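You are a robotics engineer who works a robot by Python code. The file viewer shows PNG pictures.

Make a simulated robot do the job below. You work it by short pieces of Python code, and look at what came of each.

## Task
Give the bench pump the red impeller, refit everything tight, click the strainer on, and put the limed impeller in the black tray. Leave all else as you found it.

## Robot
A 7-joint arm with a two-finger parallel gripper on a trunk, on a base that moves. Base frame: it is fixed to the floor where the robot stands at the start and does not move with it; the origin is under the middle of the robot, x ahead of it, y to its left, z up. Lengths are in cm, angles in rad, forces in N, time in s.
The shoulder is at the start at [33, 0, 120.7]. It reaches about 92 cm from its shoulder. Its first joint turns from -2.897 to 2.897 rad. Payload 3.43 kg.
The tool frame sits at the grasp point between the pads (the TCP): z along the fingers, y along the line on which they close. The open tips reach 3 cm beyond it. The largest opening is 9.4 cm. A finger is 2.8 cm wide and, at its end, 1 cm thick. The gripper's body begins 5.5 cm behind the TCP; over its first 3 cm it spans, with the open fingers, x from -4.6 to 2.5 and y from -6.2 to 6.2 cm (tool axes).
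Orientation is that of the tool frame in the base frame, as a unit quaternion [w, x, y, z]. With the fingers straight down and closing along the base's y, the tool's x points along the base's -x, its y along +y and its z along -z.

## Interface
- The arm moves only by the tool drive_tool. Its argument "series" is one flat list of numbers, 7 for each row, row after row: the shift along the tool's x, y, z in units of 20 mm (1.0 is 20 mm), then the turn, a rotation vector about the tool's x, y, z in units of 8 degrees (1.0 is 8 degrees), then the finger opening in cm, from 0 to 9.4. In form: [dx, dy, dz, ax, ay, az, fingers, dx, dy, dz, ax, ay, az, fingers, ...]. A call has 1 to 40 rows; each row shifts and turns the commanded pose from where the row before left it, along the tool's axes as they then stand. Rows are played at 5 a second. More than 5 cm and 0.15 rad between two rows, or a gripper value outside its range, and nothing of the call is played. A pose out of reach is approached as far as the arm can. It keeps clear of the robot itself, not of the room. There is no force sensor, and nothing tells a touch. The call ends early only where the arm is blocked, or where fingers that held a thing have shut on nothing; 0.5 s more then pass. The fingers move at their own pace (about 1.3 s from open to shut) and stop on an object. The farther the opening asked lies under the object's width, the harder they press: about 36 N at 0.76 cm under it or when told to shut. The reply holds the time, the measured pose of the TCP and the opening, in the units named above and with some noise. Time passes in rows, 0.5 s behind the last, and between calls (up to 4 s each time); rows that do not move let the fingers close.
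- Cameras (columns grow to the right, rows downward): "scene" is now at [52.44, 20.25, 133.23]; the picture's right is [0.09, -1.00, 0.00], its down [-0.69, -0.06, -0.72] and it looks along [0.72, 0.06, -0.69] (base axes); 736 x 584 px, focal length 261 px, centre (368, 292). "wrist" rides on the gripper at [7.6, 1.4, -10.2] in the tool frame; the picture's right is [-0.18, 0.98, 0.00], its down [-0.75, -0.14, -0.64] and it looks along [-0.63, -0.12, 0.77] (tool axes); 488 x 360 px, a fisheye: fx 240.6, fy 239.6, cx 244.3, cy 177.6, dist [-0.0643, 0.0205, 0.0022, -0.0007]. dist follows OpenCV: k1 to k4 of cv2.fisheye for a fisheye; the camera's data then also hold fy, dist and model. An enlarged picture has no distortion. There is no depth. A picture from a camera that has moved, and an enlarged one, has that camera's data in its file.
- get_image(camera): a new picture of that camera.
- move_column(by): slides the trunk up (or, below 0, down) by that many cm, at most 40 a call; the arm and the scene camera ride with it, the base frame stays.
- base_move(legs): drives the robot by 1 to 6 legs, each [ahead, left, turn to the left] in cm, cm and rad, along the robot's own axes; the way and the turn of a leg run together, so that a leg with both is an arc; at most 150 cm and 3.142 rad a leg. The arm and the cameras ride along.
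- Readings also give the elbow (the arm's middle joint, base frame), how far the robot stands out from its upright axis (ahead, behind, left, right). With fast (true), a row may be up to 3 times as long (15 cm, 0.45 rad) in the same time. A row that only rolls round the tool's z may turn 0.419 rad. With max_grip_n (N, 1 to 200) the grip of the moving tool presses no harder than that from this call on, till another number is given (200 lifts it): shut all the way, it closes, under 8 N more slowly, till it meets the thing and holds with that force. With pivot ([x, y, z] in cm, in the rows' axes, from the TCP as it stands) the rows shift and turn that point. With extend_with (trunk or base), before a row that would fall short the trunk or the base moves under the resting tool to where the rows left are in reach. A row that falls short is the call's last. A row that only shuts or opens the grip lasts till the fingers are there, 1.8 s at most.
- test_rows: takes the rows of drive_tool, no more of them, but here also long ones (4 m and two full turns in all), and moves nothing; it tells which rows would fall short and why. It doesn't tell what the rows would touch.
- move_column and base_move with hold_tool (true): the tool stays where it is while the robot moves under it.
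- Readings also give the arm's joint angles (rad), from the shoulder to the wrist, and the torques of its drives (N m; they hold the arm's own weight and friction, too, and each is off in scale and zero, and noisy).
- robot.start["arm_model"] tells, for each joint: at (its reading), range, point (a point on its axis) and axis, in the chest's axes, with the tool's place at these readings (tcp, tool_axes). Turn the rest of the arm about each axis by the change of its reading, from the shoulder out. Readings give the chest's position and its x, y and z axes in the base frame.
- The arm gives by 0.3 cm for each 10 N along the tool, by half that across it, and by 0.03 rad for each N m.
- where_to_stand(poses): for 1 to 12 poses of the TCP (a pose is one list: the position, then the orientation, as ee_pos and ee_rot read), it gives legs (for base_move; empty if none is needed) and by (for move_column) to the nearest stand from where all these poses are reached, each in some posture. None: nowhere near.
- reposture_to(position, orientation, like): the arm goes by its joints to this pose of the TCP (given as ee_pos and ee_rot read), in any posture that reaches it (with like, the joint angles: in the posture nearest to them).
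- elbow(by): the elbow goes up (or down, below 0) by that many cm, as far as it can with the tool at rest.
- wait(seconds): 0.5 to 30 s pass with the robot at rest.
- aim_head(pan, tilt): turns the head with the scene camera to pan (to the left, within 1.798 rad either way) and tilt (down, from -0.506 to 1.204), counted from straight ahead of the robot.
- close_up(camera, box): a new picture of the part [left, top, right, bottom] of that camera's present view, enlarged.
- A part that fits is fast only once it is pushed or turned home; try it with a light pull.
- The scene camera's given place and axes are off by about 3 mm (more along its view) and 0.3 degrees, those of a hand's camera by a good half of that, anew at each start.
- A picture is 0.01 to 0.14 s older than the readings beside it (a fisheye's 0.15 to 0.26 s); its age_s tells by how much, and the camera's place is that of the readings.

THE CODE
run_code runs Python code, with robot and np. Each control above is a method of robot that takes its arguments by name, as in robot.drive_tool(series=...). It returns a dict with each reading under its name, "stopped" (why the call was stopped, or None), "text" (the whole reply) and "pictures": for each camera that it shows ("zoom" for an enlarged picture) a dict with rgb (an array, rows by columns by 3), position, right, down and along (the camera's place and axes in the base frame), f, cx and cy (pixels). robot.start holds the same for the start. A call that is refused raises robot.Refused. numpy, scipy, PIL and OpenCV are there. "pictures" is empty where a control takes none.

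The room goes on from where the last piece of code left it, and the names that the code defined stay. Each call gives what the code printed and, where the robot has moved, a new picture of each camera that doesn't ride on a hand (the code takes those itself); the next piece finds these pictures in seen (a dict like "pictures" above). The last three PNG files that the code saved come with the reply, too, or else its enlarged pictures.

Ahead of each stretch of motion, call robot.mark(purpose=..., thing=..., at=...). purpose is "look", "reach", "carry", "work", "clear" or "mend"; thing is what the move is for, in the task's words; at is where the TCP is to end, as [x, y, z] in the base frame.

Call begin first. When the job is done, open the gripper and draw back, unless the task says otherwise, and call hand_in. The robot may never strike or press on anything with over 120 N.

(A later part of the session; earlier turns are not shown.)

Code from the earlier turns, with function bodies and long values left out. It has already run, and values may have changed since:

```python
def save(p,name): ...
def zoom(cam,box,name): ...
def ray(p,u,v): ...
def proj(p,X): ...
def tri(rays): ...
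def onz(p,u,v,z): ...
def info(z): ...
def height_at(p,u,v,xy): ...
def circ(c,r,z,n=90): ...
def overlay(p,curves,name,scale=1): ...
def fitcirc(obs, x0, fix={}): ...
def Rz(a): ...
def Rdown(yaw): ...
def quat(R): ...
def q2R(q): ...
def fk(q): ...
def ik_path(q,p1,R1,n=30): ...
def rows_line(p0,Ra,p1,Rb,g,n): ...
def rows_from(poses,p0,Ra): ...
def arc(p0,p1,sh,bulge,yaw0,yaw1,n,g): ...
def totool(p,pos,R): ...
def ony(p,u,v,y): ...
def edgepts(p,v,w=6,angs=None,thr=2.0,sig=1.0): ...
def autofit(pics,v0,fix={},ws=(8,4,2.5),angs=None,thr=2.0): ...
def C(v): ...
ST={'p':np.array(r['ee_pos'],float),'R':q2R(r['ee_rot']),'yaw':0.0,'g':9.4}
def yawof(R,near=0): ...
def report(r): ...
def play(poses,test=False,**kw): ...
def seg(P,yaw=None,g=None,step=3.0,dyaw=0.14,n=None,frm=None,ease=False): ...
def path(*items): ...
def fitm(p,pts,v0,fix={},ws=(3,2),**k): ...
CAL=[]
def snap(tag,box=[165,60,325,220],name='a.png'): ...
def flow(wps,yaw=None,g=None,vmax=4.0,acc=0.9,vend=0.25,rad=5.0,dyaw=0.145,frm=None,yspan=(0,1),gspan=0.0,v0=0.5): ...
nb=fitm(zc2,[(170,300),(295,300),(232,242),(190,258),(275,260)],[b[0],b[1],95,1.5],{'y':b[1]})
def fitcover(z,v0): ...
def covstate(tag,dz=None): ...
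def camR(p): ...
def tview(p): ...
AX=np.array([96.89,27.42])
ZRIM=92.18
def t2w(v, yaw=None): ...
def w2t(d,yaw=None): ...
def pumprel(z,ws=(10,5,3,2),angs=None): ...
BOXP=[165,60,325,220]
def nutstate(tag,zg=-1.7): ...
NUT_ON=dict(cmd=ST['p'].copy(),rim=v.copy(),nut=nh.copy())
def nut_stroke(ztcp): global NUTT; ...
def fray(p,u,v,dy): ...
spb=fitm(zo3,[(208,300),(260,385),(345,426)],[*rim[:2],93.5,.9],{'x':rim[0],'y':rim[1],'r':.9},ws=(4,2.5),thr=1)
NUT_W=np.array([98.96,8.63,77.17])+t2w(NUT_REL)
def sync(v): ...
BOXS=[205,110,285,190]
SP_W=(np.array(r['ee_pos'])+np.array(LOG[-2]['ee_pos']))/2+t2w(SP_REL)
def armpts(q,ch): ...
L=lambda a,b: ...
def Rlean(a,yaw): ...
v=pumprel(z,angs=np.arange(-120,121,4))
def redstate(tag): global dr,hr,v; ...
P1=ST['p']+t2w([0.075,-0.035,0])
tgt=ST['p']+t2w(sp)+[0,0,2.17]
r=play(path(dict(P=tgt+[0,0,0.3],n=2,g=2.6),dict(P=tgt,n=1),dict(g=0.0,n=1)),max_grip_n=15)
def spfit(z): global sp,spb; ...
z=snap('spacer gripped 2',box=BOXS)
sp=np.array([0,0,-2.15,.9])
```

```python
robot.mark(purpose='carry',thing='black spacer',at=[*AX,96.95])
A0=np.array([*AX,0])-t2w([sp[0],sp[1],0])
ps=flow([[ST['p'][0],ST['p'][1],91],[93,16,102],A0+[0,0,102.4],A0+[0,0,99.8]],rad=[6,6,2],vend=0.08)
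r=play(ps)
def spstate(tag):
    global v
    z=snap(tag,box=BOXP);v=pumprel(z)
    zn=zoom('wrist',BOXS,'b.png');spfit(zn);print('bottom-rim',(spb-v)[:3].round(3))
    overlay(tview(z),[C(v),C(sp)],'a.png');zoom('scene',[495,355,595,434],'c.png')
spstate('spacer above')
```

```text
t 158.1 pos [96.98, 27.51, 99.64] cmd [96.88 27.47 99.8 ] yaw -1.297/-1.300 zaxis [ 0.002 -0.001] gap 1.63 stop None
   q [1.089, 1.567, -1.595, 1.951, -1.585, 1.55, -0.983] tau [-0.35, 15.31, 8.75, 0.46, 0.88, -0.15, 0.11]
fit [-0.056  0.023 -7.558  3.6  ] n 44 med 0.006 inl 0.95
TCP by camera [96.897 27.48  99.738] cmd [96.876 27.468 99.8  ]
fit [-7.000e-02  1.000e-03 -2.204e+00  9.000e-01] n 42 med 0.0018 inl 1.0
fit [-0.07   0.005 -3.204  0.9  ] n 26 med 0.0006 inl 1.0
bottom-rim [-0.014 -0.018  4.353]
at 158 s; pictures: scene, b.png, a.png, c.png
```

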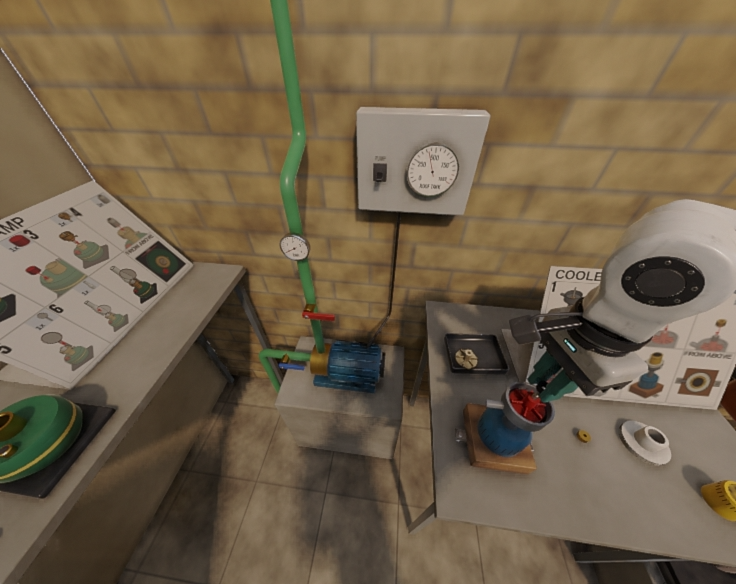

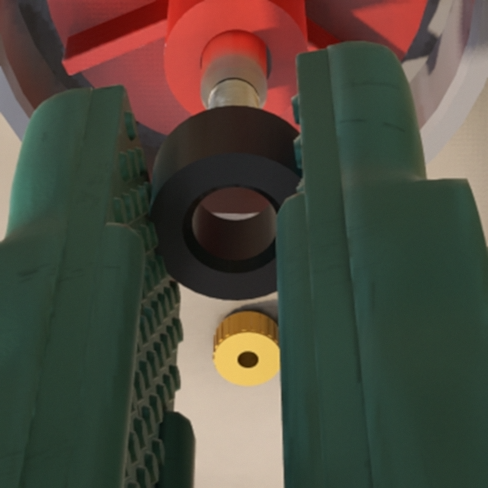

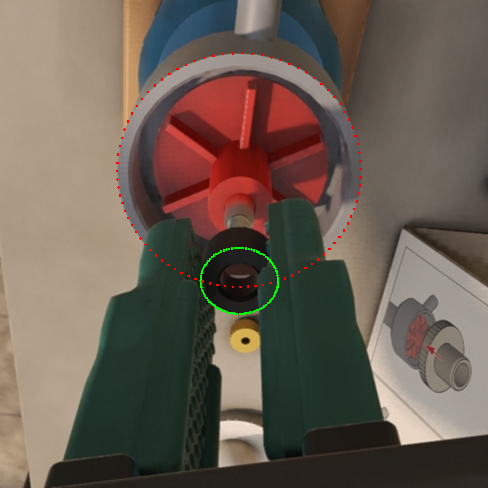

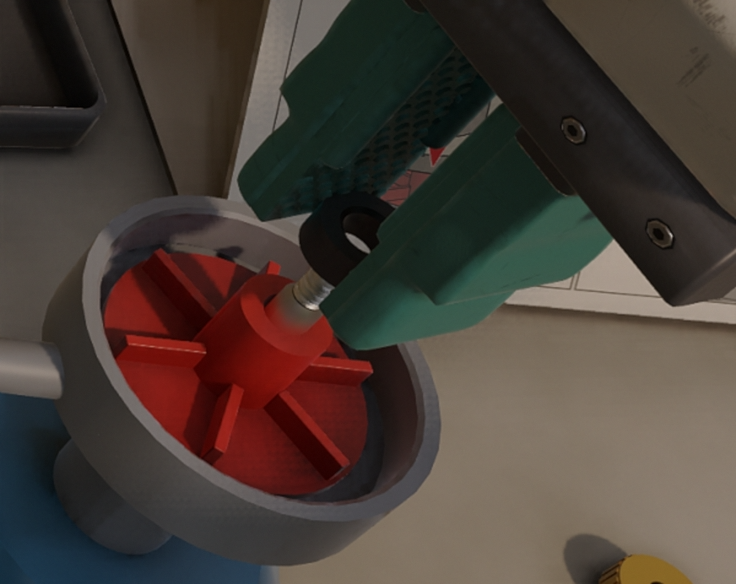

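```python
P1=ST['p'].copy()
r=play(path(dict(P=P1-[0,0,2.4],n=5),dict(P=P1-[0,0,2.88],n=2)))
spstate('spacer seated')
```

```text
t 159.9 pos [96.93, 27.46, 96.82] cmd [96.88 27.47 96.92] yaw -1.295/-1.300 zaxis [ 0.004 -0.001] gap 1.64 stop None
   q [1.089, 1.531, -1.642, 1.948, -1.637, 1.517, -0.983] tau [-0.05, 14.7, 7.9, 1.45, 0.82, 0.07, 0.15]
fit [-0.034  0.049 -4.793  3.6  ] n 43 med 0.0039 inl 1.0
TCP by camera [96.928 27.466 96.973] cmd [96.876 27.468 96.92 ]
fit [-5.000e-02  1.000e-03 -2.169e+00  9.000e-01] n 38 med 0.0018 inl 1.0
fit [ 0.012  0.009 -3.169  0.9  ] n 26 med 0.0006 inl 1.0
bottom-rim [ 0.046 -0.04   1.624]
at 160 s; pictures: scene, b.png, a.png, c.png
```

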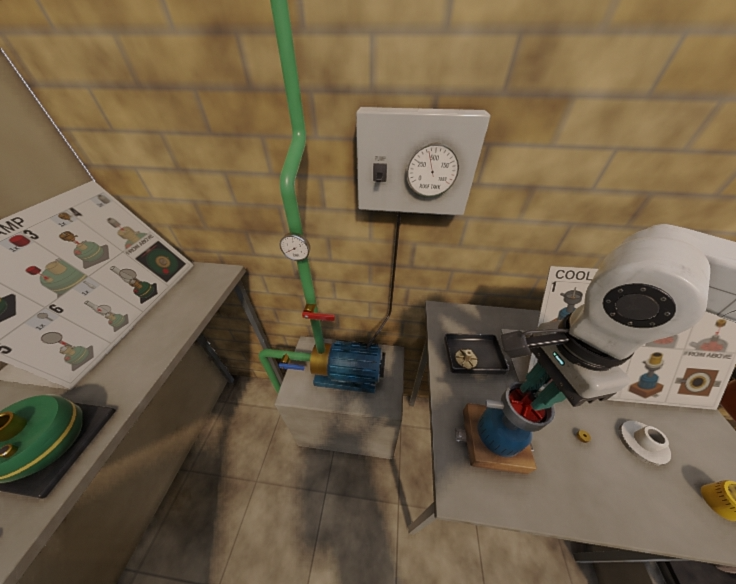

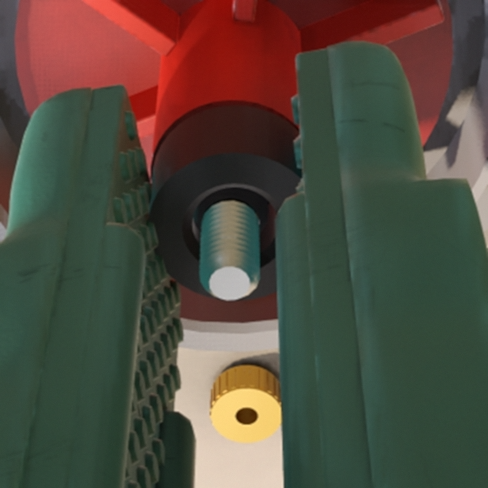

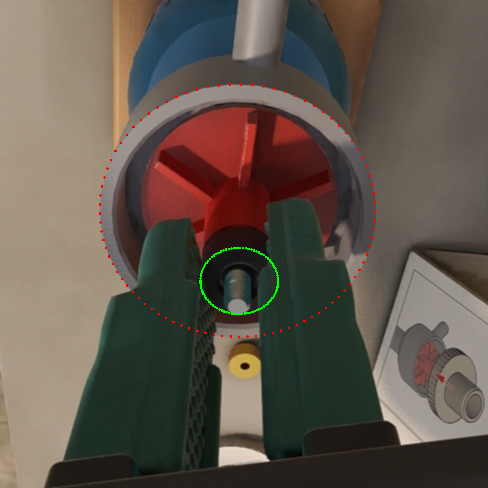

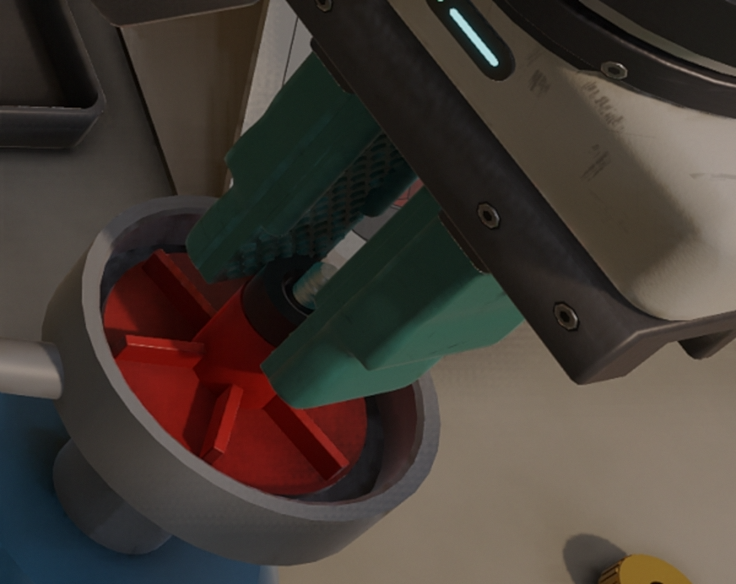

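```python
robot.mark(purpose='clear',thing='black spacer',at=[*AX,101])
r=play([(ST['p'],ST['R'],3.6)])
spstate('spacer released')
robot.mark(purpose='reach',thing='impeller nut',at=[98.95,8.7,77.15])
ps=flow([[ST['p'][0],ST['p'][1],102.5],[98.4,13,100.5],[98.9,8.7,90],[98.9,8.7,79.6]],rad=[2.5,6,5],vend=0.08)
r=play(ps)
z=snap('above nut 2',box=[205,90,285,170])
g=w2t(NUT_W-np.array(r['ee_pos']))
nh=autofit([tview(z)],[*g,.332],{'r':.332},ws=(16,8,4,2),thr=1)
nt=autofit([tview(z)],[*nh[:3],1.05],{'r':1.05},ws=(4,2),thr=1)
overlay(tview(z),[C(nh),C(nt),circ(nt,1.05,nt[2]-1.4)],'a.png')
zo7=zoom('scene',[498,372,562,424],'b.png')
```

```text
t 160.9 pos [96.91, 27.52, 96.72] cmd [96.88 27.47 96.92] yaw -1.295/-1.300 zaxis [ 0.004 -0.001] gap 3.63 stop None
   q [1.089, 1.529, -1.646, 1.948, -1.641, 1.515, -0.984] tau [-0.47, 15.92, 9.23, 1.46, 0.98, -0.05, 0.16]
fit [-0.036  0.024 -4.644  3.6  ] n 45 med 0.0059 inl 0.98
TCP by camera [96.904 27.461 96.824] cmd [96.876 27.468 96.92 ]
fit [-0.042  0.006 -2.007  0.9  ] n 54 med 0.0005 inl 1.0
fit [ 0.014 -0.016 -3.007  0.9  ] n 26 med 0.0005 inl 1.0
bottom-rim [ 0.049 -0.04   1.637]
t 164.6 pos [98.92, 8.54, 79.46] cmd [98.9  8.7 79.6] yaw -1.295/-1.300 zaxis [ 0.004 -0.001] gap 3.63 stop None
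   q [1.328, 1.297, -1.834, 1.499, -1.836, 1.295, -1.6] tau [-0.72, 17.48, 8.64, 2.34, 0.9, -0.04, 0.06]
fit [ 4.000e-03  3.800e-02 -4.118e+00  3.320e-01] n 60 med 0.0002 inl 1.0
fit [ 3.000e-03  3.700e-02 -4.117e+00  1.050e+00] n 55 med 0.0003 inl 1.0
at 165 s; pictures: scene, c.png, a.png, b.png
```

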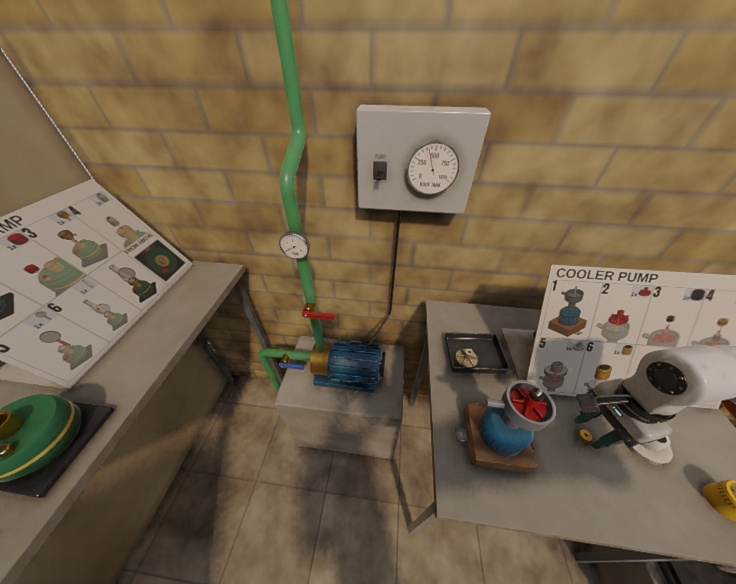

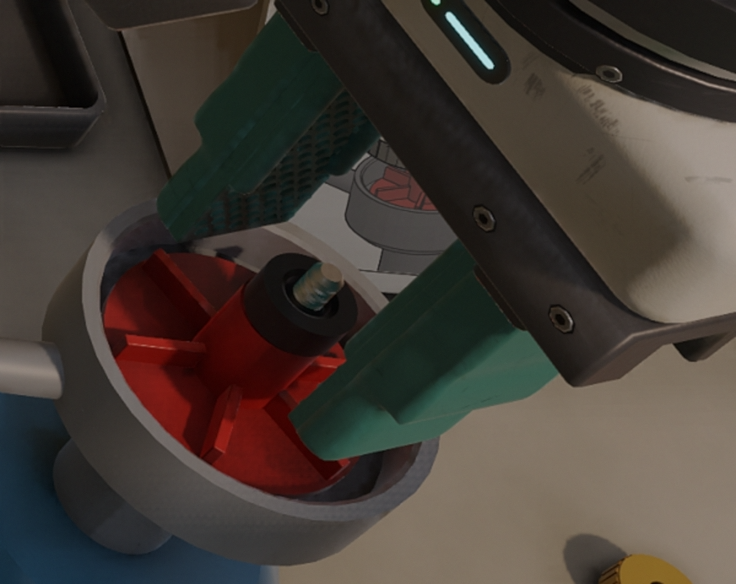

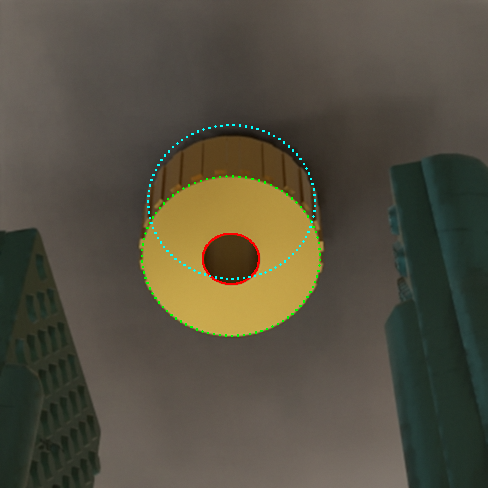

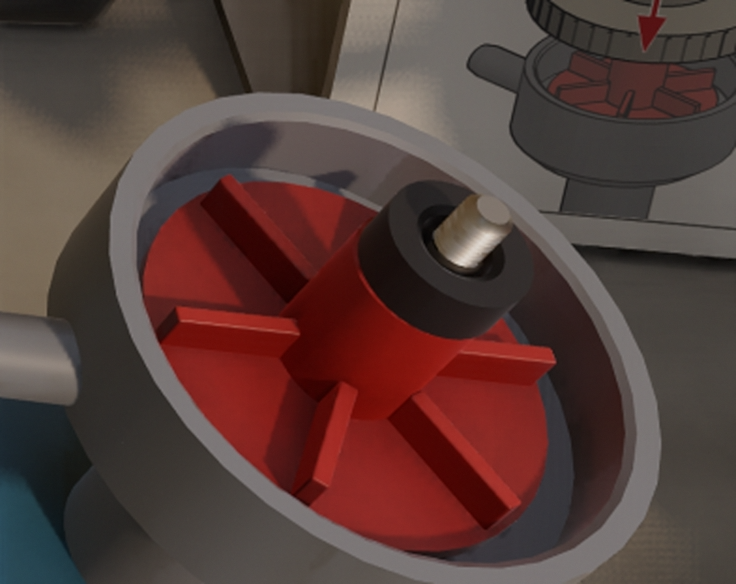

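```python
tgt=ST['p']+t2w(nh)+[0,0,1.8];print(tgt)
r=play(path(dict(P=tgt+[0,0,0.3],n=2,g=3.0),dict(P=tgt,n=1),dict(g=0.0,n=1)),max_grip_n=25)
BOXNN=[205,115,285,195]
def nutfit(z):
    global nh,nt,nb
    nh=autofit([tview(z)],nh,{'r':.332},ws=(10,5,3,2),thr=1)
    nt=autofit([tview(z)],[*nh[:3],1.05],{'r':1.05},ws=(3,2),thr=1)
    nb=autofit([tview(z)],[nt[0],nt[1],nt[2]-1.1,1.05],{'r':1.05,'z':nt[2]-1.1},ws=(6,3,2),thr=.5,angs=np.arange(-50,51,3))
z=snap('nut gripped 2',box=BOXNN);nh=np.array([0,0,-1.8,.332]);nutfit(z)
overlay(tview(z),[C(nh),C(nt),C(nb)],'a.png',2)
```

```text
[98.86225636  8.69382719 77.28201257]
t 166.3 pos [98.89, 8.65, 77.18] cmd [98.86  8.69 77.28] yaw -1.295/-1.300 zaxis [0.001 0.002] gap 2.02 stop None
   q [1.318, 1.265, -1.859, 1.457, -1.857, 1.262, -1.618] tau [-0.65, 17.54, 8.24, 2.37, 0.85, -0.1, 0.12]
fit [ 0.064 -0.003 -1.727  0.332] n 60 med 0.0 inl 1.0
fit [ 0.038  0.002 -1.766  1.05 ] n 48 med 0.0022 inl 1.0
fit [ 4.400e-02  2.000e-03 -2.866e+00  1.050e+00] n 34 med 0.0028 inl 1.0
at 166 s; pictures: scene, a.png
```

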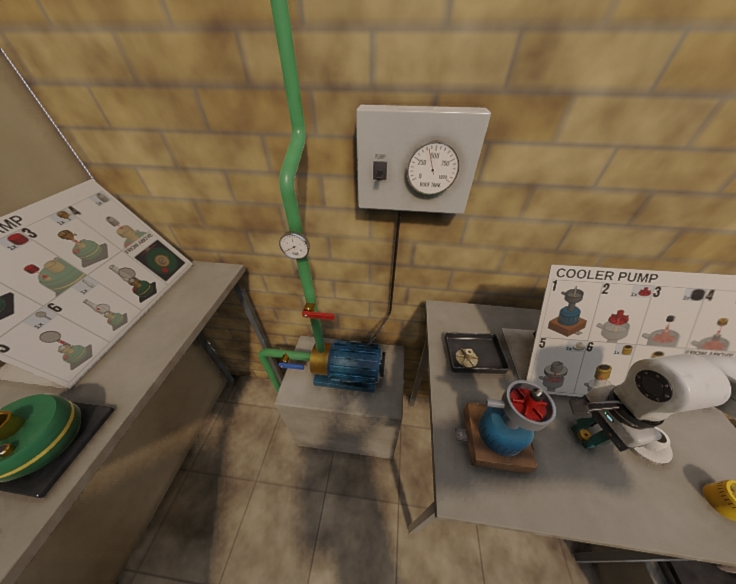

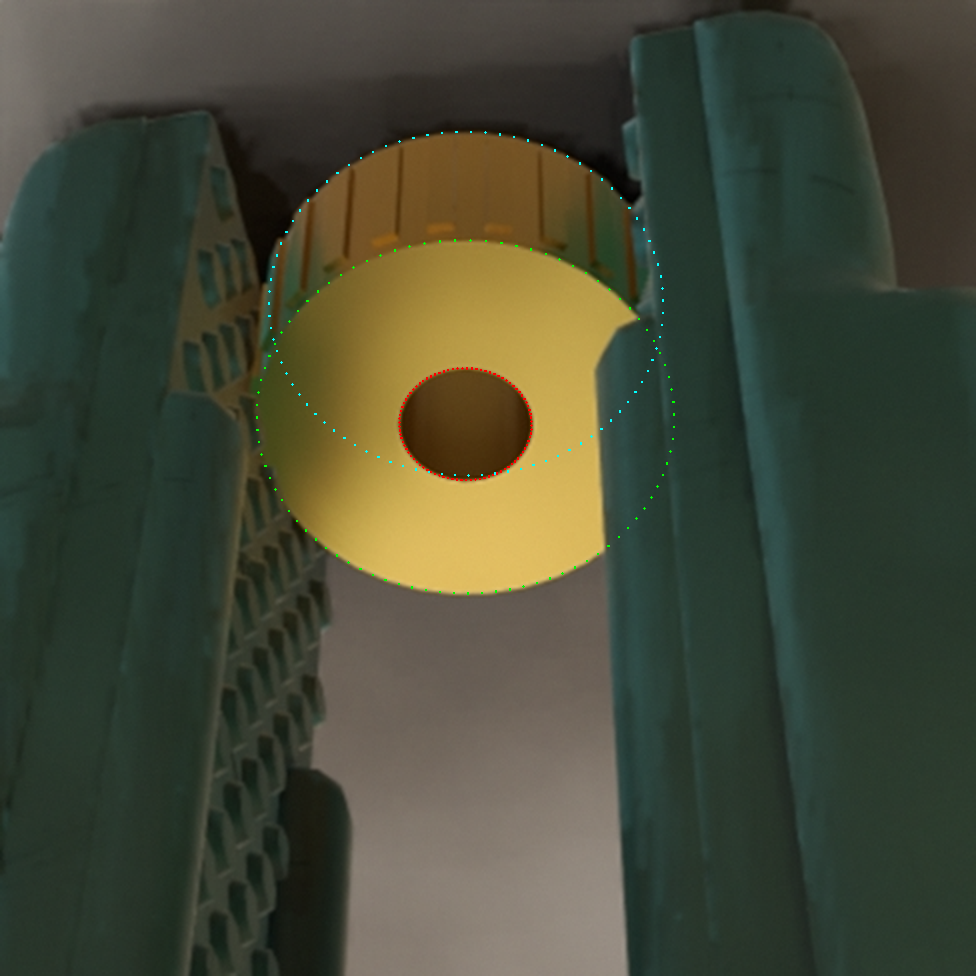

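```python
robot.mark(purpose='carry',thing='impeller nut',at=[*AX,98.4])
A0=np.array([*AX,0])-t2w([nt[0],nt[1],0],0.6)
ps=flow([[ST['p'][0],ST['p'][1],91],[98.4,13,101.8],A0+[0,0,102.3],A0+[0,0,99.6]],rad=[6,6,2],vend=0.08,yaw=0.6,yspan=(0.1,0.85))
r=play(ps)
def nutstate2(tag):
    global v
    z=snap(tag,box=BOXP);v=pumprel(z)
    zn=zoom('wrist',BOXNN,'b.png');CAL[-1]['zn']=zn;nutfit(zn);print('top-rim',(nt-v)[:3].round(3),'bottom-rim',(nb-v)[:3].round(3))
    overlay(tview(z),[C(v),C(nt)],'a.png');zoom('scene',[495,355,595,434],'c.png')
nutstate2('nut above')
```

```text
t 170.3 pos [97.03, 27.35, 99.35] cmd [96.92 27.44 99.6 ] yaw 0.597/0.600 zaxis [0.001 0.002] gap 2.02 stop None
   q [1.089, 1.602, -1.623, 1.95, -1.56, 1.51, -2.88] tau [-0.37, 15.5, 8.87, 0.43, 0.94, -0.09, 0.09]
fit [ 5.000e-03  3.000e-02 -7.346e+00  3.600e+00] n 41 med 0.0011 inl 0.95
TCP by camera [96.878 27.447 99.526] cmd [96.921 27.443 99.6  ]
fit [ 0.139 -0.019 -1.604  0.332] n 58 med 0.0003 inl 1.0
fit [ 0.024  0.004 -1.785  1.05 ] n 46 med 0.0016 inl 1.0
fit [ 3.000e-02  2.000e-03 -2.885e+00  1.050e+00] n 32 med 0.0029 inl 1.0
top-rim [ 0.018 -0.026  5.561] bottom-rim [ 0.025 -0.027  4.461]
at 170 s; pictures: scene, b.png, a.png, c.png
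```

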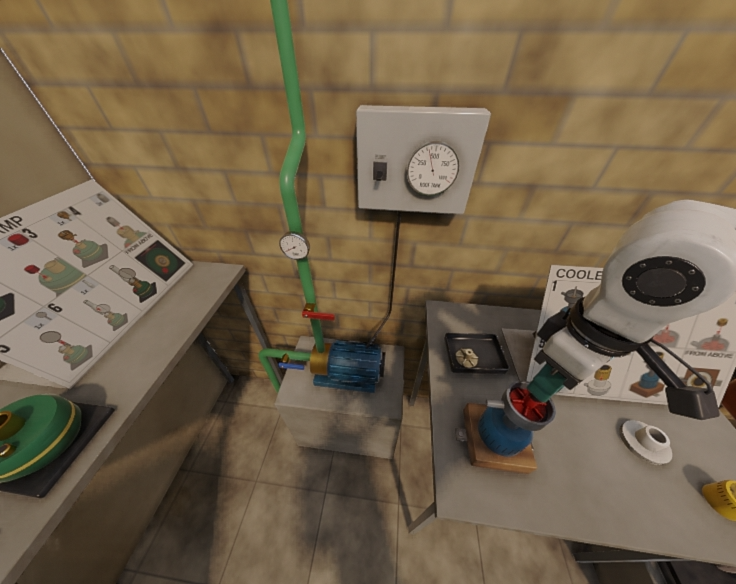

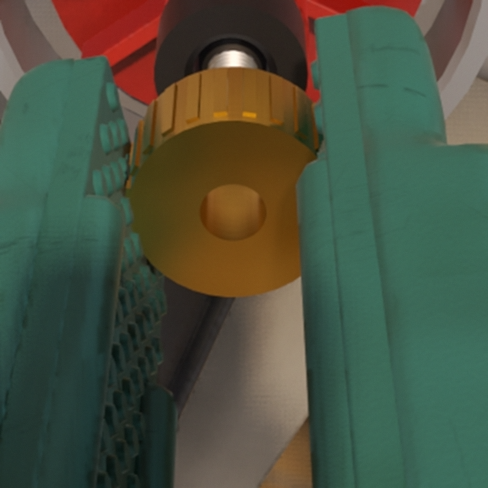

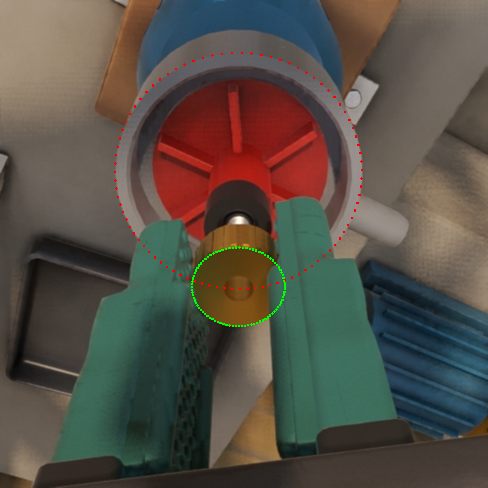

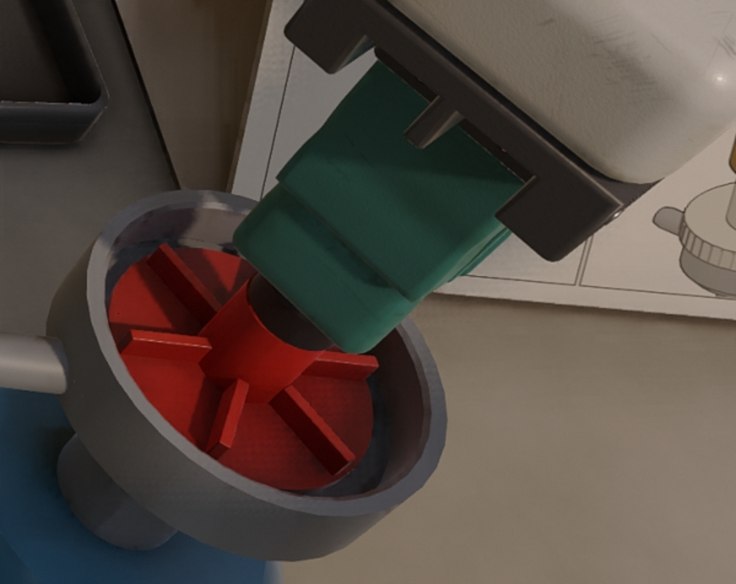

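```python
sync(v)
P1=ST['p']+t2w([-0.02,0.02,0])
r=play(path(dict(P=P1-[0,0,0.9],n=3),dict(P=P1-[0,0,1.3],n=2)))
nutstate2('nut on tip')
```

```text
t 171.5 pos [96.88, 27.35, 98.22] cmd [96.91 27.44 98.23] yaw 0.597/0.600 zaxis [0.001 0.002] gap 2.02 stop None
   q [1.086, 1.588, -1.642, 1.946, -1.58, 1.497, -2.88] tau [-1.28, 14.14, 7.19, 0.13, 0.37, -0.27, 0.12]
fit [ 5.000e-02  2.000e-03 -6.207e+00  3.600e+00] n 38 med 0.0056 inl 1.0
TCP by camera [96.93  27.45  98.387] cmd [96.906 27.442 98.226]
fit [ 0.081 -0.007 -1.748  0.332] n 55 med 0.0003 inl 1.0
fit [ 0.049 -0.002 -1.799  1.05 ] n 47 med 0.0016 inl 1.0
fit [ 0.054 -0.    -2.899  1.05 ] n 34 med 0.0006 inl 1.0
top-rim [-1.000e-03 -4.000e-03  4.409e+00] bottom-rim [ 4.000e-03 -2.000e-03  3.309e+00]
at 172 s; pictures: scene, b.png, a.png, c.png
```

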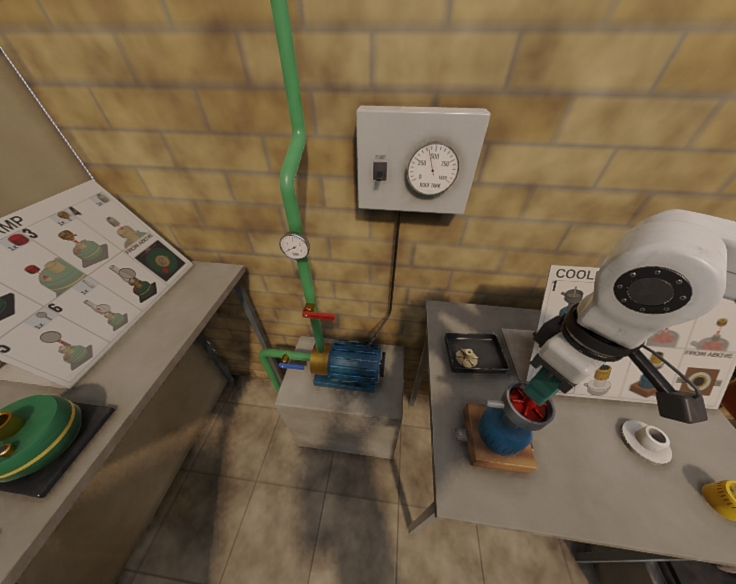

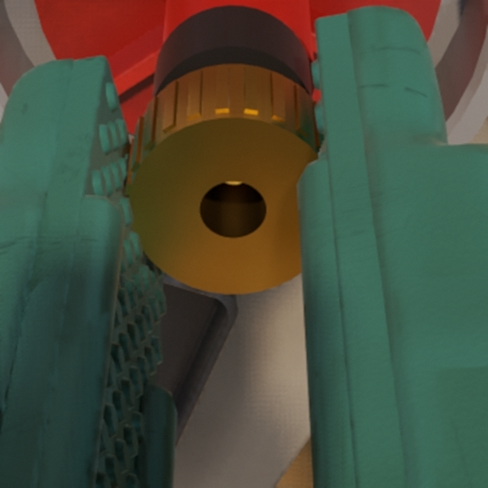

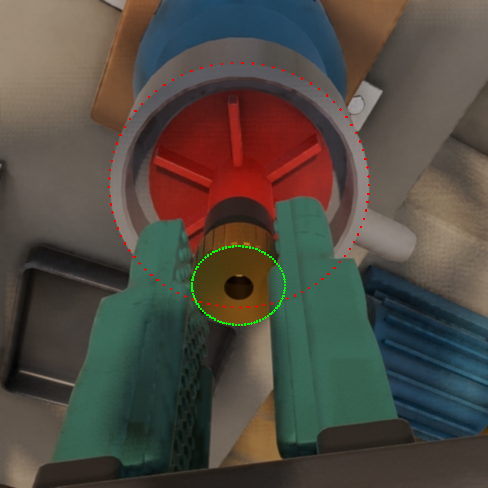

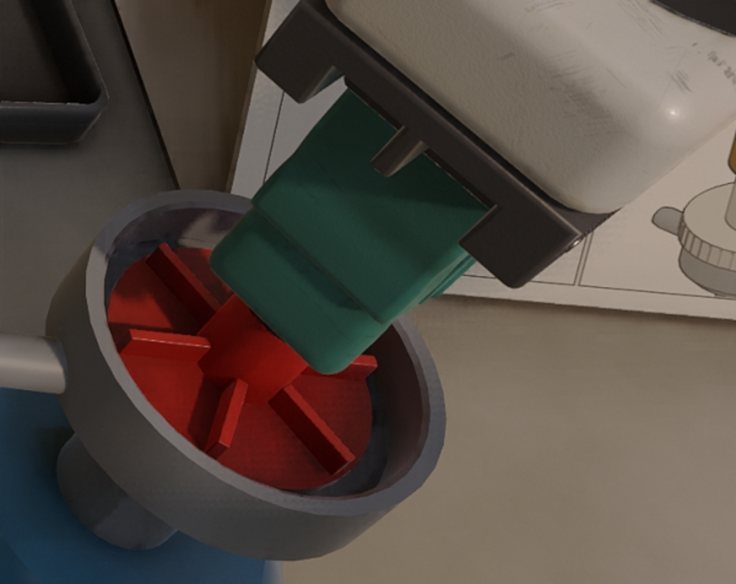

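```python
robot.mark(purpose='work',thing='impeller nut',at=[*AX,97.9])
def screw(y1,dz,off,dyaw=0.4,g=0.0):
    y0=ST['yaw'];c=ST['p']+t2w([off[0],off[1],0],y0);n=int(np.ceil(abs(y1-y0)/dyaw-1e-6))
    return [(c-t2w([off[0],off[1],0],y0+(y1-y0)*k/n)+[0,0,dz*k/n],Rdown(y0+(y1-y0)*k/n),g) for k in range(1,n+1)]
r=play(screw(-4.9,-0.09,nt,dyaw=0.35))
nutstate2('nut on 1')
```

```text
t 175.1 pos [96.92, 27.52, 98.18] cmd [96.87 27.46 98.14] yaw -4.902/-4.900 zaxis [0.004 0.001] gap 2.02 stop None
   q [1.093, 1.501, -1.59, 1.951, -1.646, 1.576, 2.618] tau [0.59, 14.39, 6.84, 0.3, 0.03, 0.53, 0.19]
fit [ 0.044 -0.02  -6.098  3.6  ] n 44 med 0.0051 inl 0.98
TCP by camera [96.917 27.46  98.278] cmd [96.875 27.464 98.136]
fit [ 0.079 -0.003 -1.745  0.332] n 59 med 0.0003 inl 1.0
fit [ 0.05   0.002 -1.792  1.05 ] n 44 med 0.0022 inl 1.0
fit [ 0.052 -0.003 -2.892  1.05 ] n 32 med 0.001 inl 1.0
top-rim [0.005 0.021 4.307] bottom-rim [0.008 0.016 3.207]
at 175 s; pictures: scene, b.png, a.png, c.png
```

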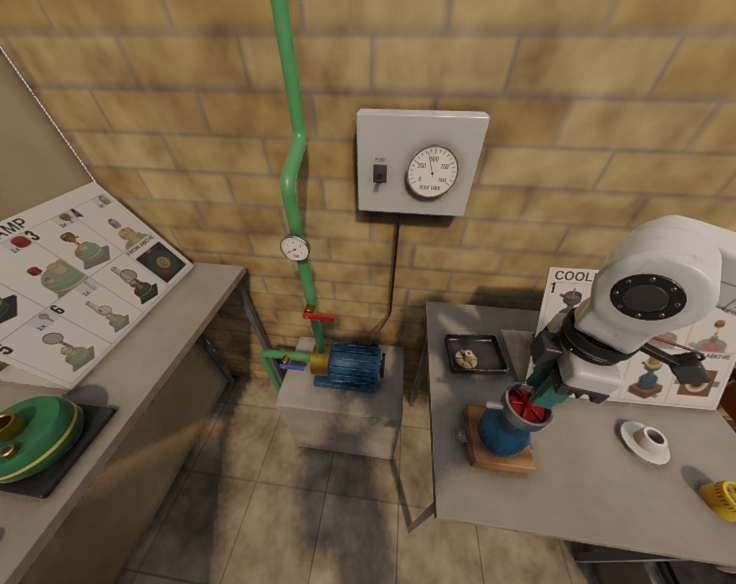

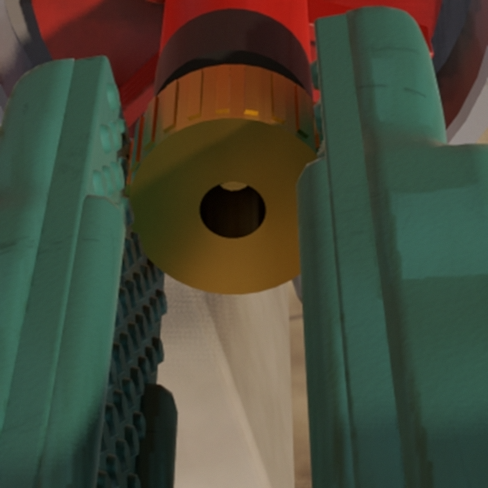

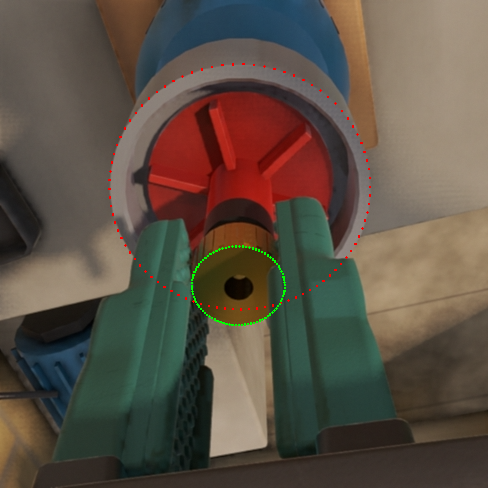

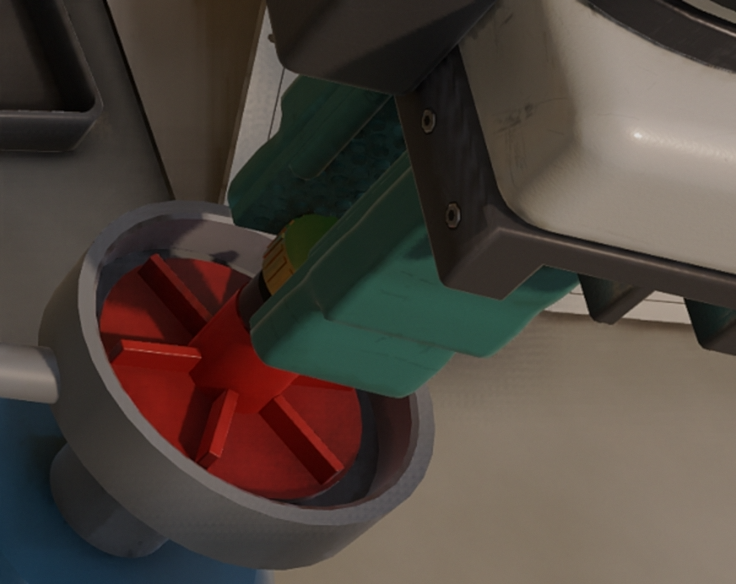

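```python
def regrip_nut(zt=1.7,grip=25):
    global nh
    # pump axis and nut top in the command's terms
    P=np.array([*AX,ZRIM+(nt-v)[2]+zt])+OFFC
    play(path(dict(g=3.4,n=1,P=ST['p']+[0,0,0.05]),dict(n=1),dict(n=1),dict(n=1),dict(P=P,yaw=0.6,dyaw=0.4),dict(n=1),dict(g=0.0,n=1)) if False else
         path(dict(g=3.4,n=1),dict(P=P,yaw=0.6,dyaw=0.4),dict(n=1),dict(g=0.0,n=1)),max_grip_n=grip)
    nh=np.array([0,0,-zt,.332]);nutstate2('nut regrip on')
OFFC=np.array([0,0,0.0])
regrip_nut()
r=play(screw(-4.9,-0.12,nt));nutstate2('nut on 2')
```

```text
t 180.0 pos [96.9, 27.34, 98.05] cmd [96.89 27.42 98.19] yaw 0.599/0.600 zaxis [0.001 0.003] gap 1.98 stop None
   q [1.086, 1.593, -1.67, 1.946, -1.587, 1.468, -2.88] tau [-0.65, 15.93, 8.66, 0.25, 0.72, -0.07, 0.19]
fit [ 1.800e-02 -2.000e-03 -5.833e+00  3.600e+00] n 38 med 0.0059 inl 1.0
TCP by camera [96.906 27.428 98.013] cmd [96.89  27.42  98.187]
fit [ 0.067 -0.011 -1.444  0.332] n 59 med 0.0003 inl 1.0
fit [ 0.013  0.002 -1.529  1.05 ] n 47 med 0.0014 inl 1.0
fit [ 1.800e-02 -2.000e-03 -2.629e+00  1.050e+00] n 33 med 0.0019 inl 1.0
top-rim [-5.000e-03  4.000e-03  4.304e+00] bottom-rim [-0.000e+00  1.000e-03  3.204e+00]
t 183.3 pos [96.8, 27.38, 97.96] cmd [96.88 27.42 98.07] yaw -4.901/-4.900 zaxis [-0.002 -0.001] gap 1.98 stop None
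   q [1.091, 1.497, -1.595, 1.948, -1.648, 1.576, 2.615] tau [-0.36, 15.65, 8.79, 1.15, 0.6, -0.22, 0.17]
fit [-0.249  0.215 -6.439  3.6  ] n 29 med 0.0095 inl 0.9
TCP by camera [96.632 27.215 98.619] cmd [96.881 27.424 98.067]
fit [ 0.053 -0.007 -1.464  0.332] n 60 med 0.0001 inl 1.0
fit [ 0.01   0.006 -1.53   1.05 ] n 47 med 0.0023 inl 1.0
fit [ 1.50e-02  1.00e-03 -2.63e+00  1.05e+00] n 32 med 0.0014 inl 1.0
top-rim [ 0.259 -0.209  4.909] bottom-rim [ 0.264 -0.214  3.809]
at 183 s; pictures: scene, b.png, a.png, c.png
```

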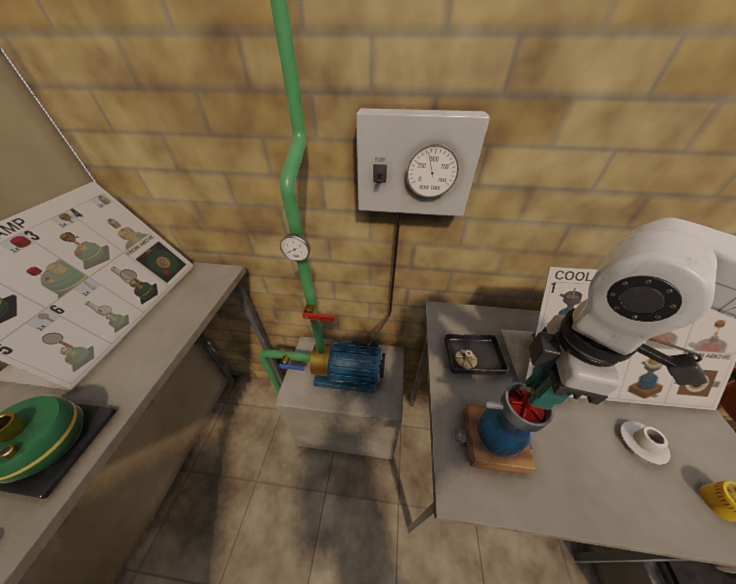

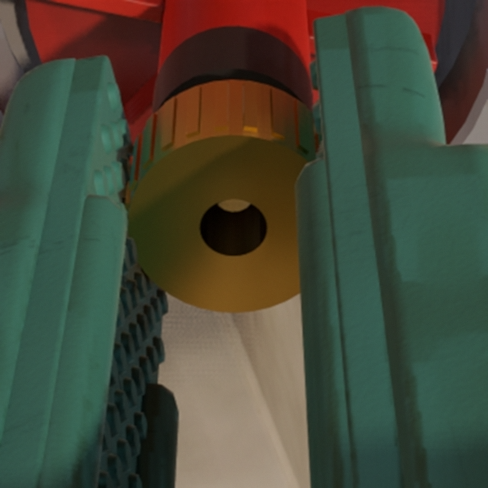

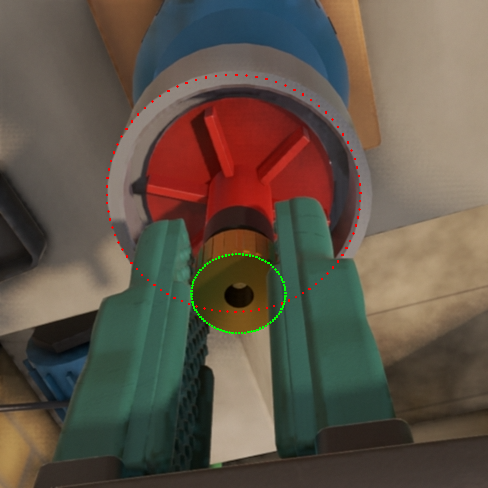

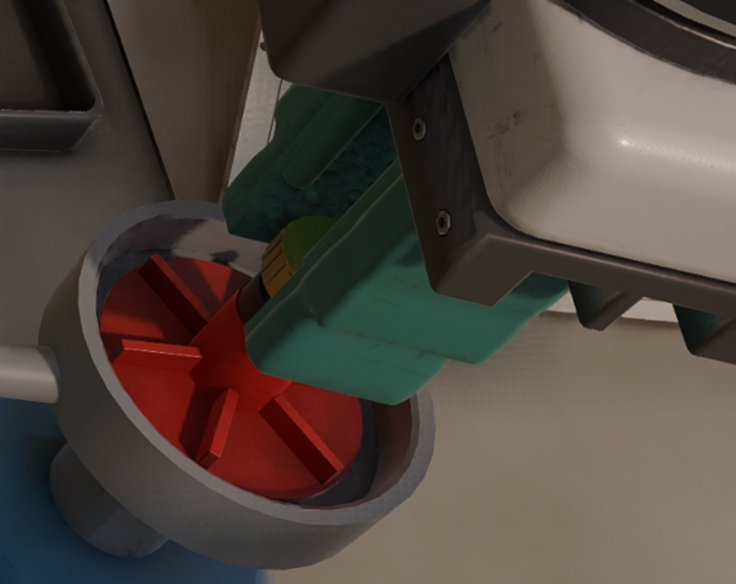

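```python
EXP=4.22
def nutstate2(tag):
    global v
    z=snap(tag,box=BOXP)
    zn=zoom('wrist',BOXNN,'b.png');CAL[-1]['zn']=zn;nutfit(zn)
    v=autofit([tview(z)],[nt[0],nt[1],nt[2]-EXP,3.6],{'r':3.6},ws=(4,3,2),thr=1)
    print('top-rim',(nt-v)[:3].round(3),'TCP by camera',(np.array([*AX,ZRIM])-t2w(v)).round(3))
    overlay(tview(z),[C(v),C(nt)],'a.png');zoom('scene',[495,355,595,434],'c.png')
nutstate2('nut on 2b')
if abs((nt-v)[2]-4.22)<0.06:
    OFFC=np.array([0,0,0.15])
    regrip_nut(zt=1.7)
    r=play(screw(-4.9,-0.11,nt));EXP=4.13;nutstate2('nut on 3')
```

```text
fit [ 0.051 -0.006 -1.468  0.332] n 60 med 0.0003 inl 1.0
fit [ 0.014  0.004 -1.523  1.05 ] n 46 med 0.0021 inl 1.0
fit [ 1.800e-02  1.000e-03 -2.623e+00  1.050e+00] n 32 med 0.0006 inl 1.0
fit [ 6.000e-03 -1.000e-03 -5.756e+00  3.600e+00] n 43 med 0.0057 inl 0.93
top-rim [8.000e-03 4.000e-03 4.233e+00] TCP by camera [96.892 27.426 97.936]
t 188.3 pos [96.93, 27.43, 97.98] cmd [96.89 27.42 98.26] yaw 0.605/0.600 zaxis [0.001 0.003] gap 1.98 stop None
   q [1.084, 1.583, -1.663, 1.944, -1.592, 1.48, -2.885] tau [-0.26, 16.62, 9.73, 0.74, 0.93, -0.01, 0.18]
fit [ 0.111 -0.012 -1.512  0.332] n 59 med 0.0003 inl 1.0
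fit [ 0.063 -0.005 -1.584  1.05 ] n 47 med 0.0018 inl 1.0
fit [ 6.500e-02 -2.000e-03 -2.684e+00  1.050e+00] n 33 med 0.0021 inl 1.0
fit [ 0.047  0.008 -5.822  3.6  ] n 40 med 0.0046 inl 0.92
top-rim [ 0.016 -0.013  4.238] TCP by camera [96.924 27.453 98.002]
t 191.6 pos [96.93, 27.41, 97.92] cmd [96.85 27.45 98.15] yaw -4.897/-4.900 zaxis [-0.002 -0.001] gap 1.98 stop None
   q [1.089, 1.491, -1.604, 1.944, -1.656, 1.571, 2.613] tau [0.6, 15.52, 8.56, 0.44, 0.68, 0.08, 0.21]
fit [ 0.087 -0.006 -1.55   0.332] n 59 med 0.0002 inl 1.0
fit [ 0.059 -0.003 -1.593  1.05 ] n 50 med 0.0019 inl 1.0
fit [ 0.06  -0.    -2.693  1.05 ] n 32 med 0.0013 inl 1.0
fit [ 0.044  0.009 -5.761  3.6  ] n 45 med 0.0057 inl 0.91
top-rim [ 0.014 -0.012  4.167] TCP by camera [96.889 27.465 97.941]
at 192 s; pictures: scene, b.png, a.png, c.png
```

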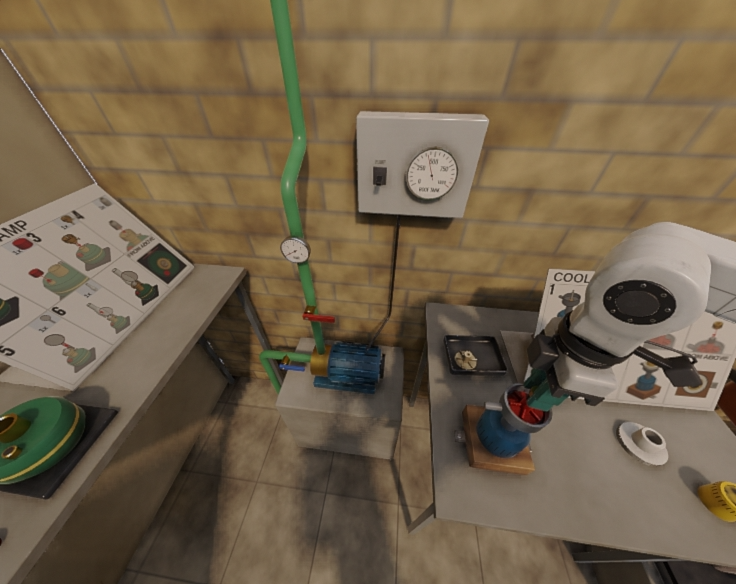

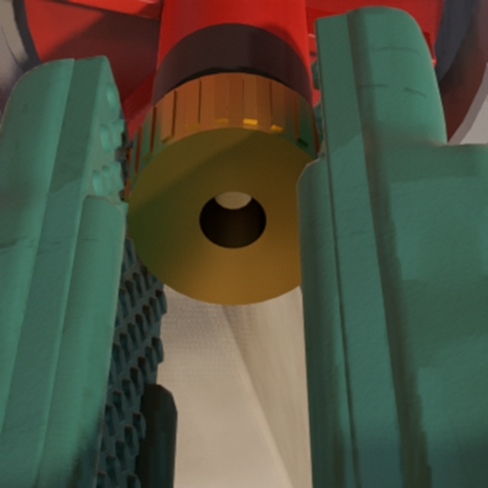

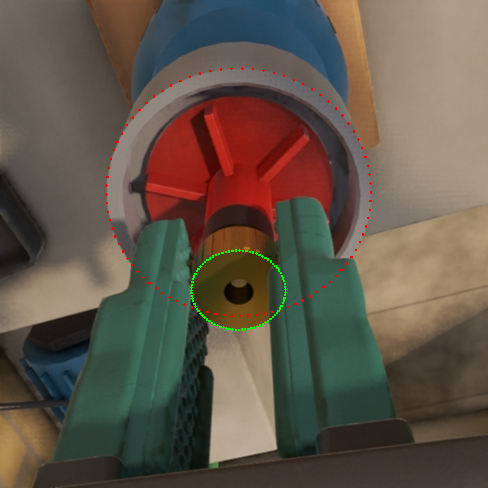

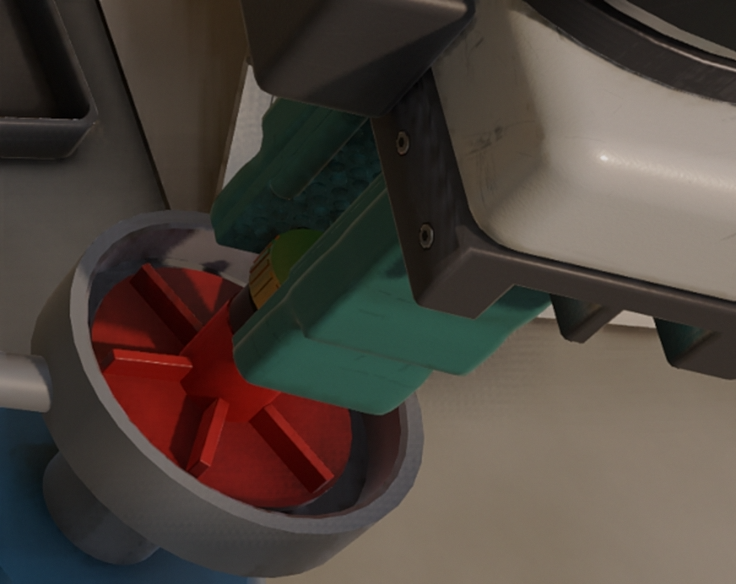

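```python
OFFC=np.array([0,0,0.25])
regrip_nut(zt=1.7)
r=play(screw(-4.9,-0.10,nt));EXP=4.06;nutstate2('nut on 4')
# the original tight state for comparison
c0=[c for c in CAL if c['tag']=='nut gripped'][0]
n0=autofit([tview(c0['zn'])],[-0.03,0,-1.6,1.05],{'r':1.05},ws=(4,3,2),thr=1);print('original top-rim',n0[2]-NUT_ON['rim'][2])
def tipdepth(zn,nt):
    t=autofit([tview(zn)],[nt[0],nt[1],nt[2]-0.43,.2],{'x':nt[0],'y':nt[1],'r':.2},ws=(5,3,2),thr=1,angs=np.arange(130,231,4));return nt[2]-t[2]
print(tipdepth(c0['zn'],n0),tipdepth(CAL[-1]['zn'],nt))
```

```text
t 196.6 pos [96.82, 27.42, 98.03] cmd [96.89 27.42 98.3 ] yaw 0.601/0.600 zaxis [0. 0.] gap 1.97 stop None
   q [1.082, 1.595, -1.684, 1.948, -1.592, 1.456, -2.88] tau [-0.72, 16.48, 9.59, 0.19, 0.92, -0.01, 0.17]
fit [ 0.051 -0.005 -1.653  0.332] n 60 med 0.0001 inl 1.0
fit [ 0.007  0.003 -1.724  1.05 ] n 41 med 0.002 inl 1.0
fit [ 1.100e-02  1.000e-03 -2.824e+00  1.050e+00] n 31 med 0.001 inl 1.0
fit [ 0.007 -0.011 -5.87   3.6  ] n 41 med 0.0055 inl 0.98
top-rim [-0.     0.013  4.146] TCP by camera [96.902 27.415 98.05 ]
t 199.9 pos [96.88, 27.44, 97.84] cmd [96.88 27.42 98.2 ] yaw -4.899/-4.900 zaxis [0.002 0.001] gap 1.97 stop None
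   q [1.093, 1.501, -1.604, 1.948, -1.648, 1.564, 2.616] tau [-0.3, 15.12, 8.83, 0.68, 0.73, -0.27, 0.02]
fit [ 0.048 -0.006 -1.659  0.332] n 58 med 0.0003 inl 1.0
fit [ 0.     0.007 -1.733  1.05 ] n 43 med 0.0021 inl 1.0
fit [ 0.007  0.003 -2.833  1.05 ] n 31 med 0.0018 inl 1.0
fit [ 1.400e-02 -4.000e-03 -5.773e+00  3.600e+00] n 43 med 0.0065 inl 0.91
top-rim [-0.014  0.01   4.04 ] TCP by camera [96.896 27.433 97.953]
fit [-0.048  0.005 -1.625  1.05 ] n 44 med 0.0025 inl 1.0
original top-rim 4.006237901164546
fit [-0.048  0.005 -2.006  0.2  ] n 26 med 0.0 inl 1.0
fit [ 0.     0.007 -2.168  0.2  ] n 26 med 0.0002 inl 1.0
0.38104355079757246 0.43448565634632774
at 200 s; pictures: scene, b.png, a.png, c.png
```

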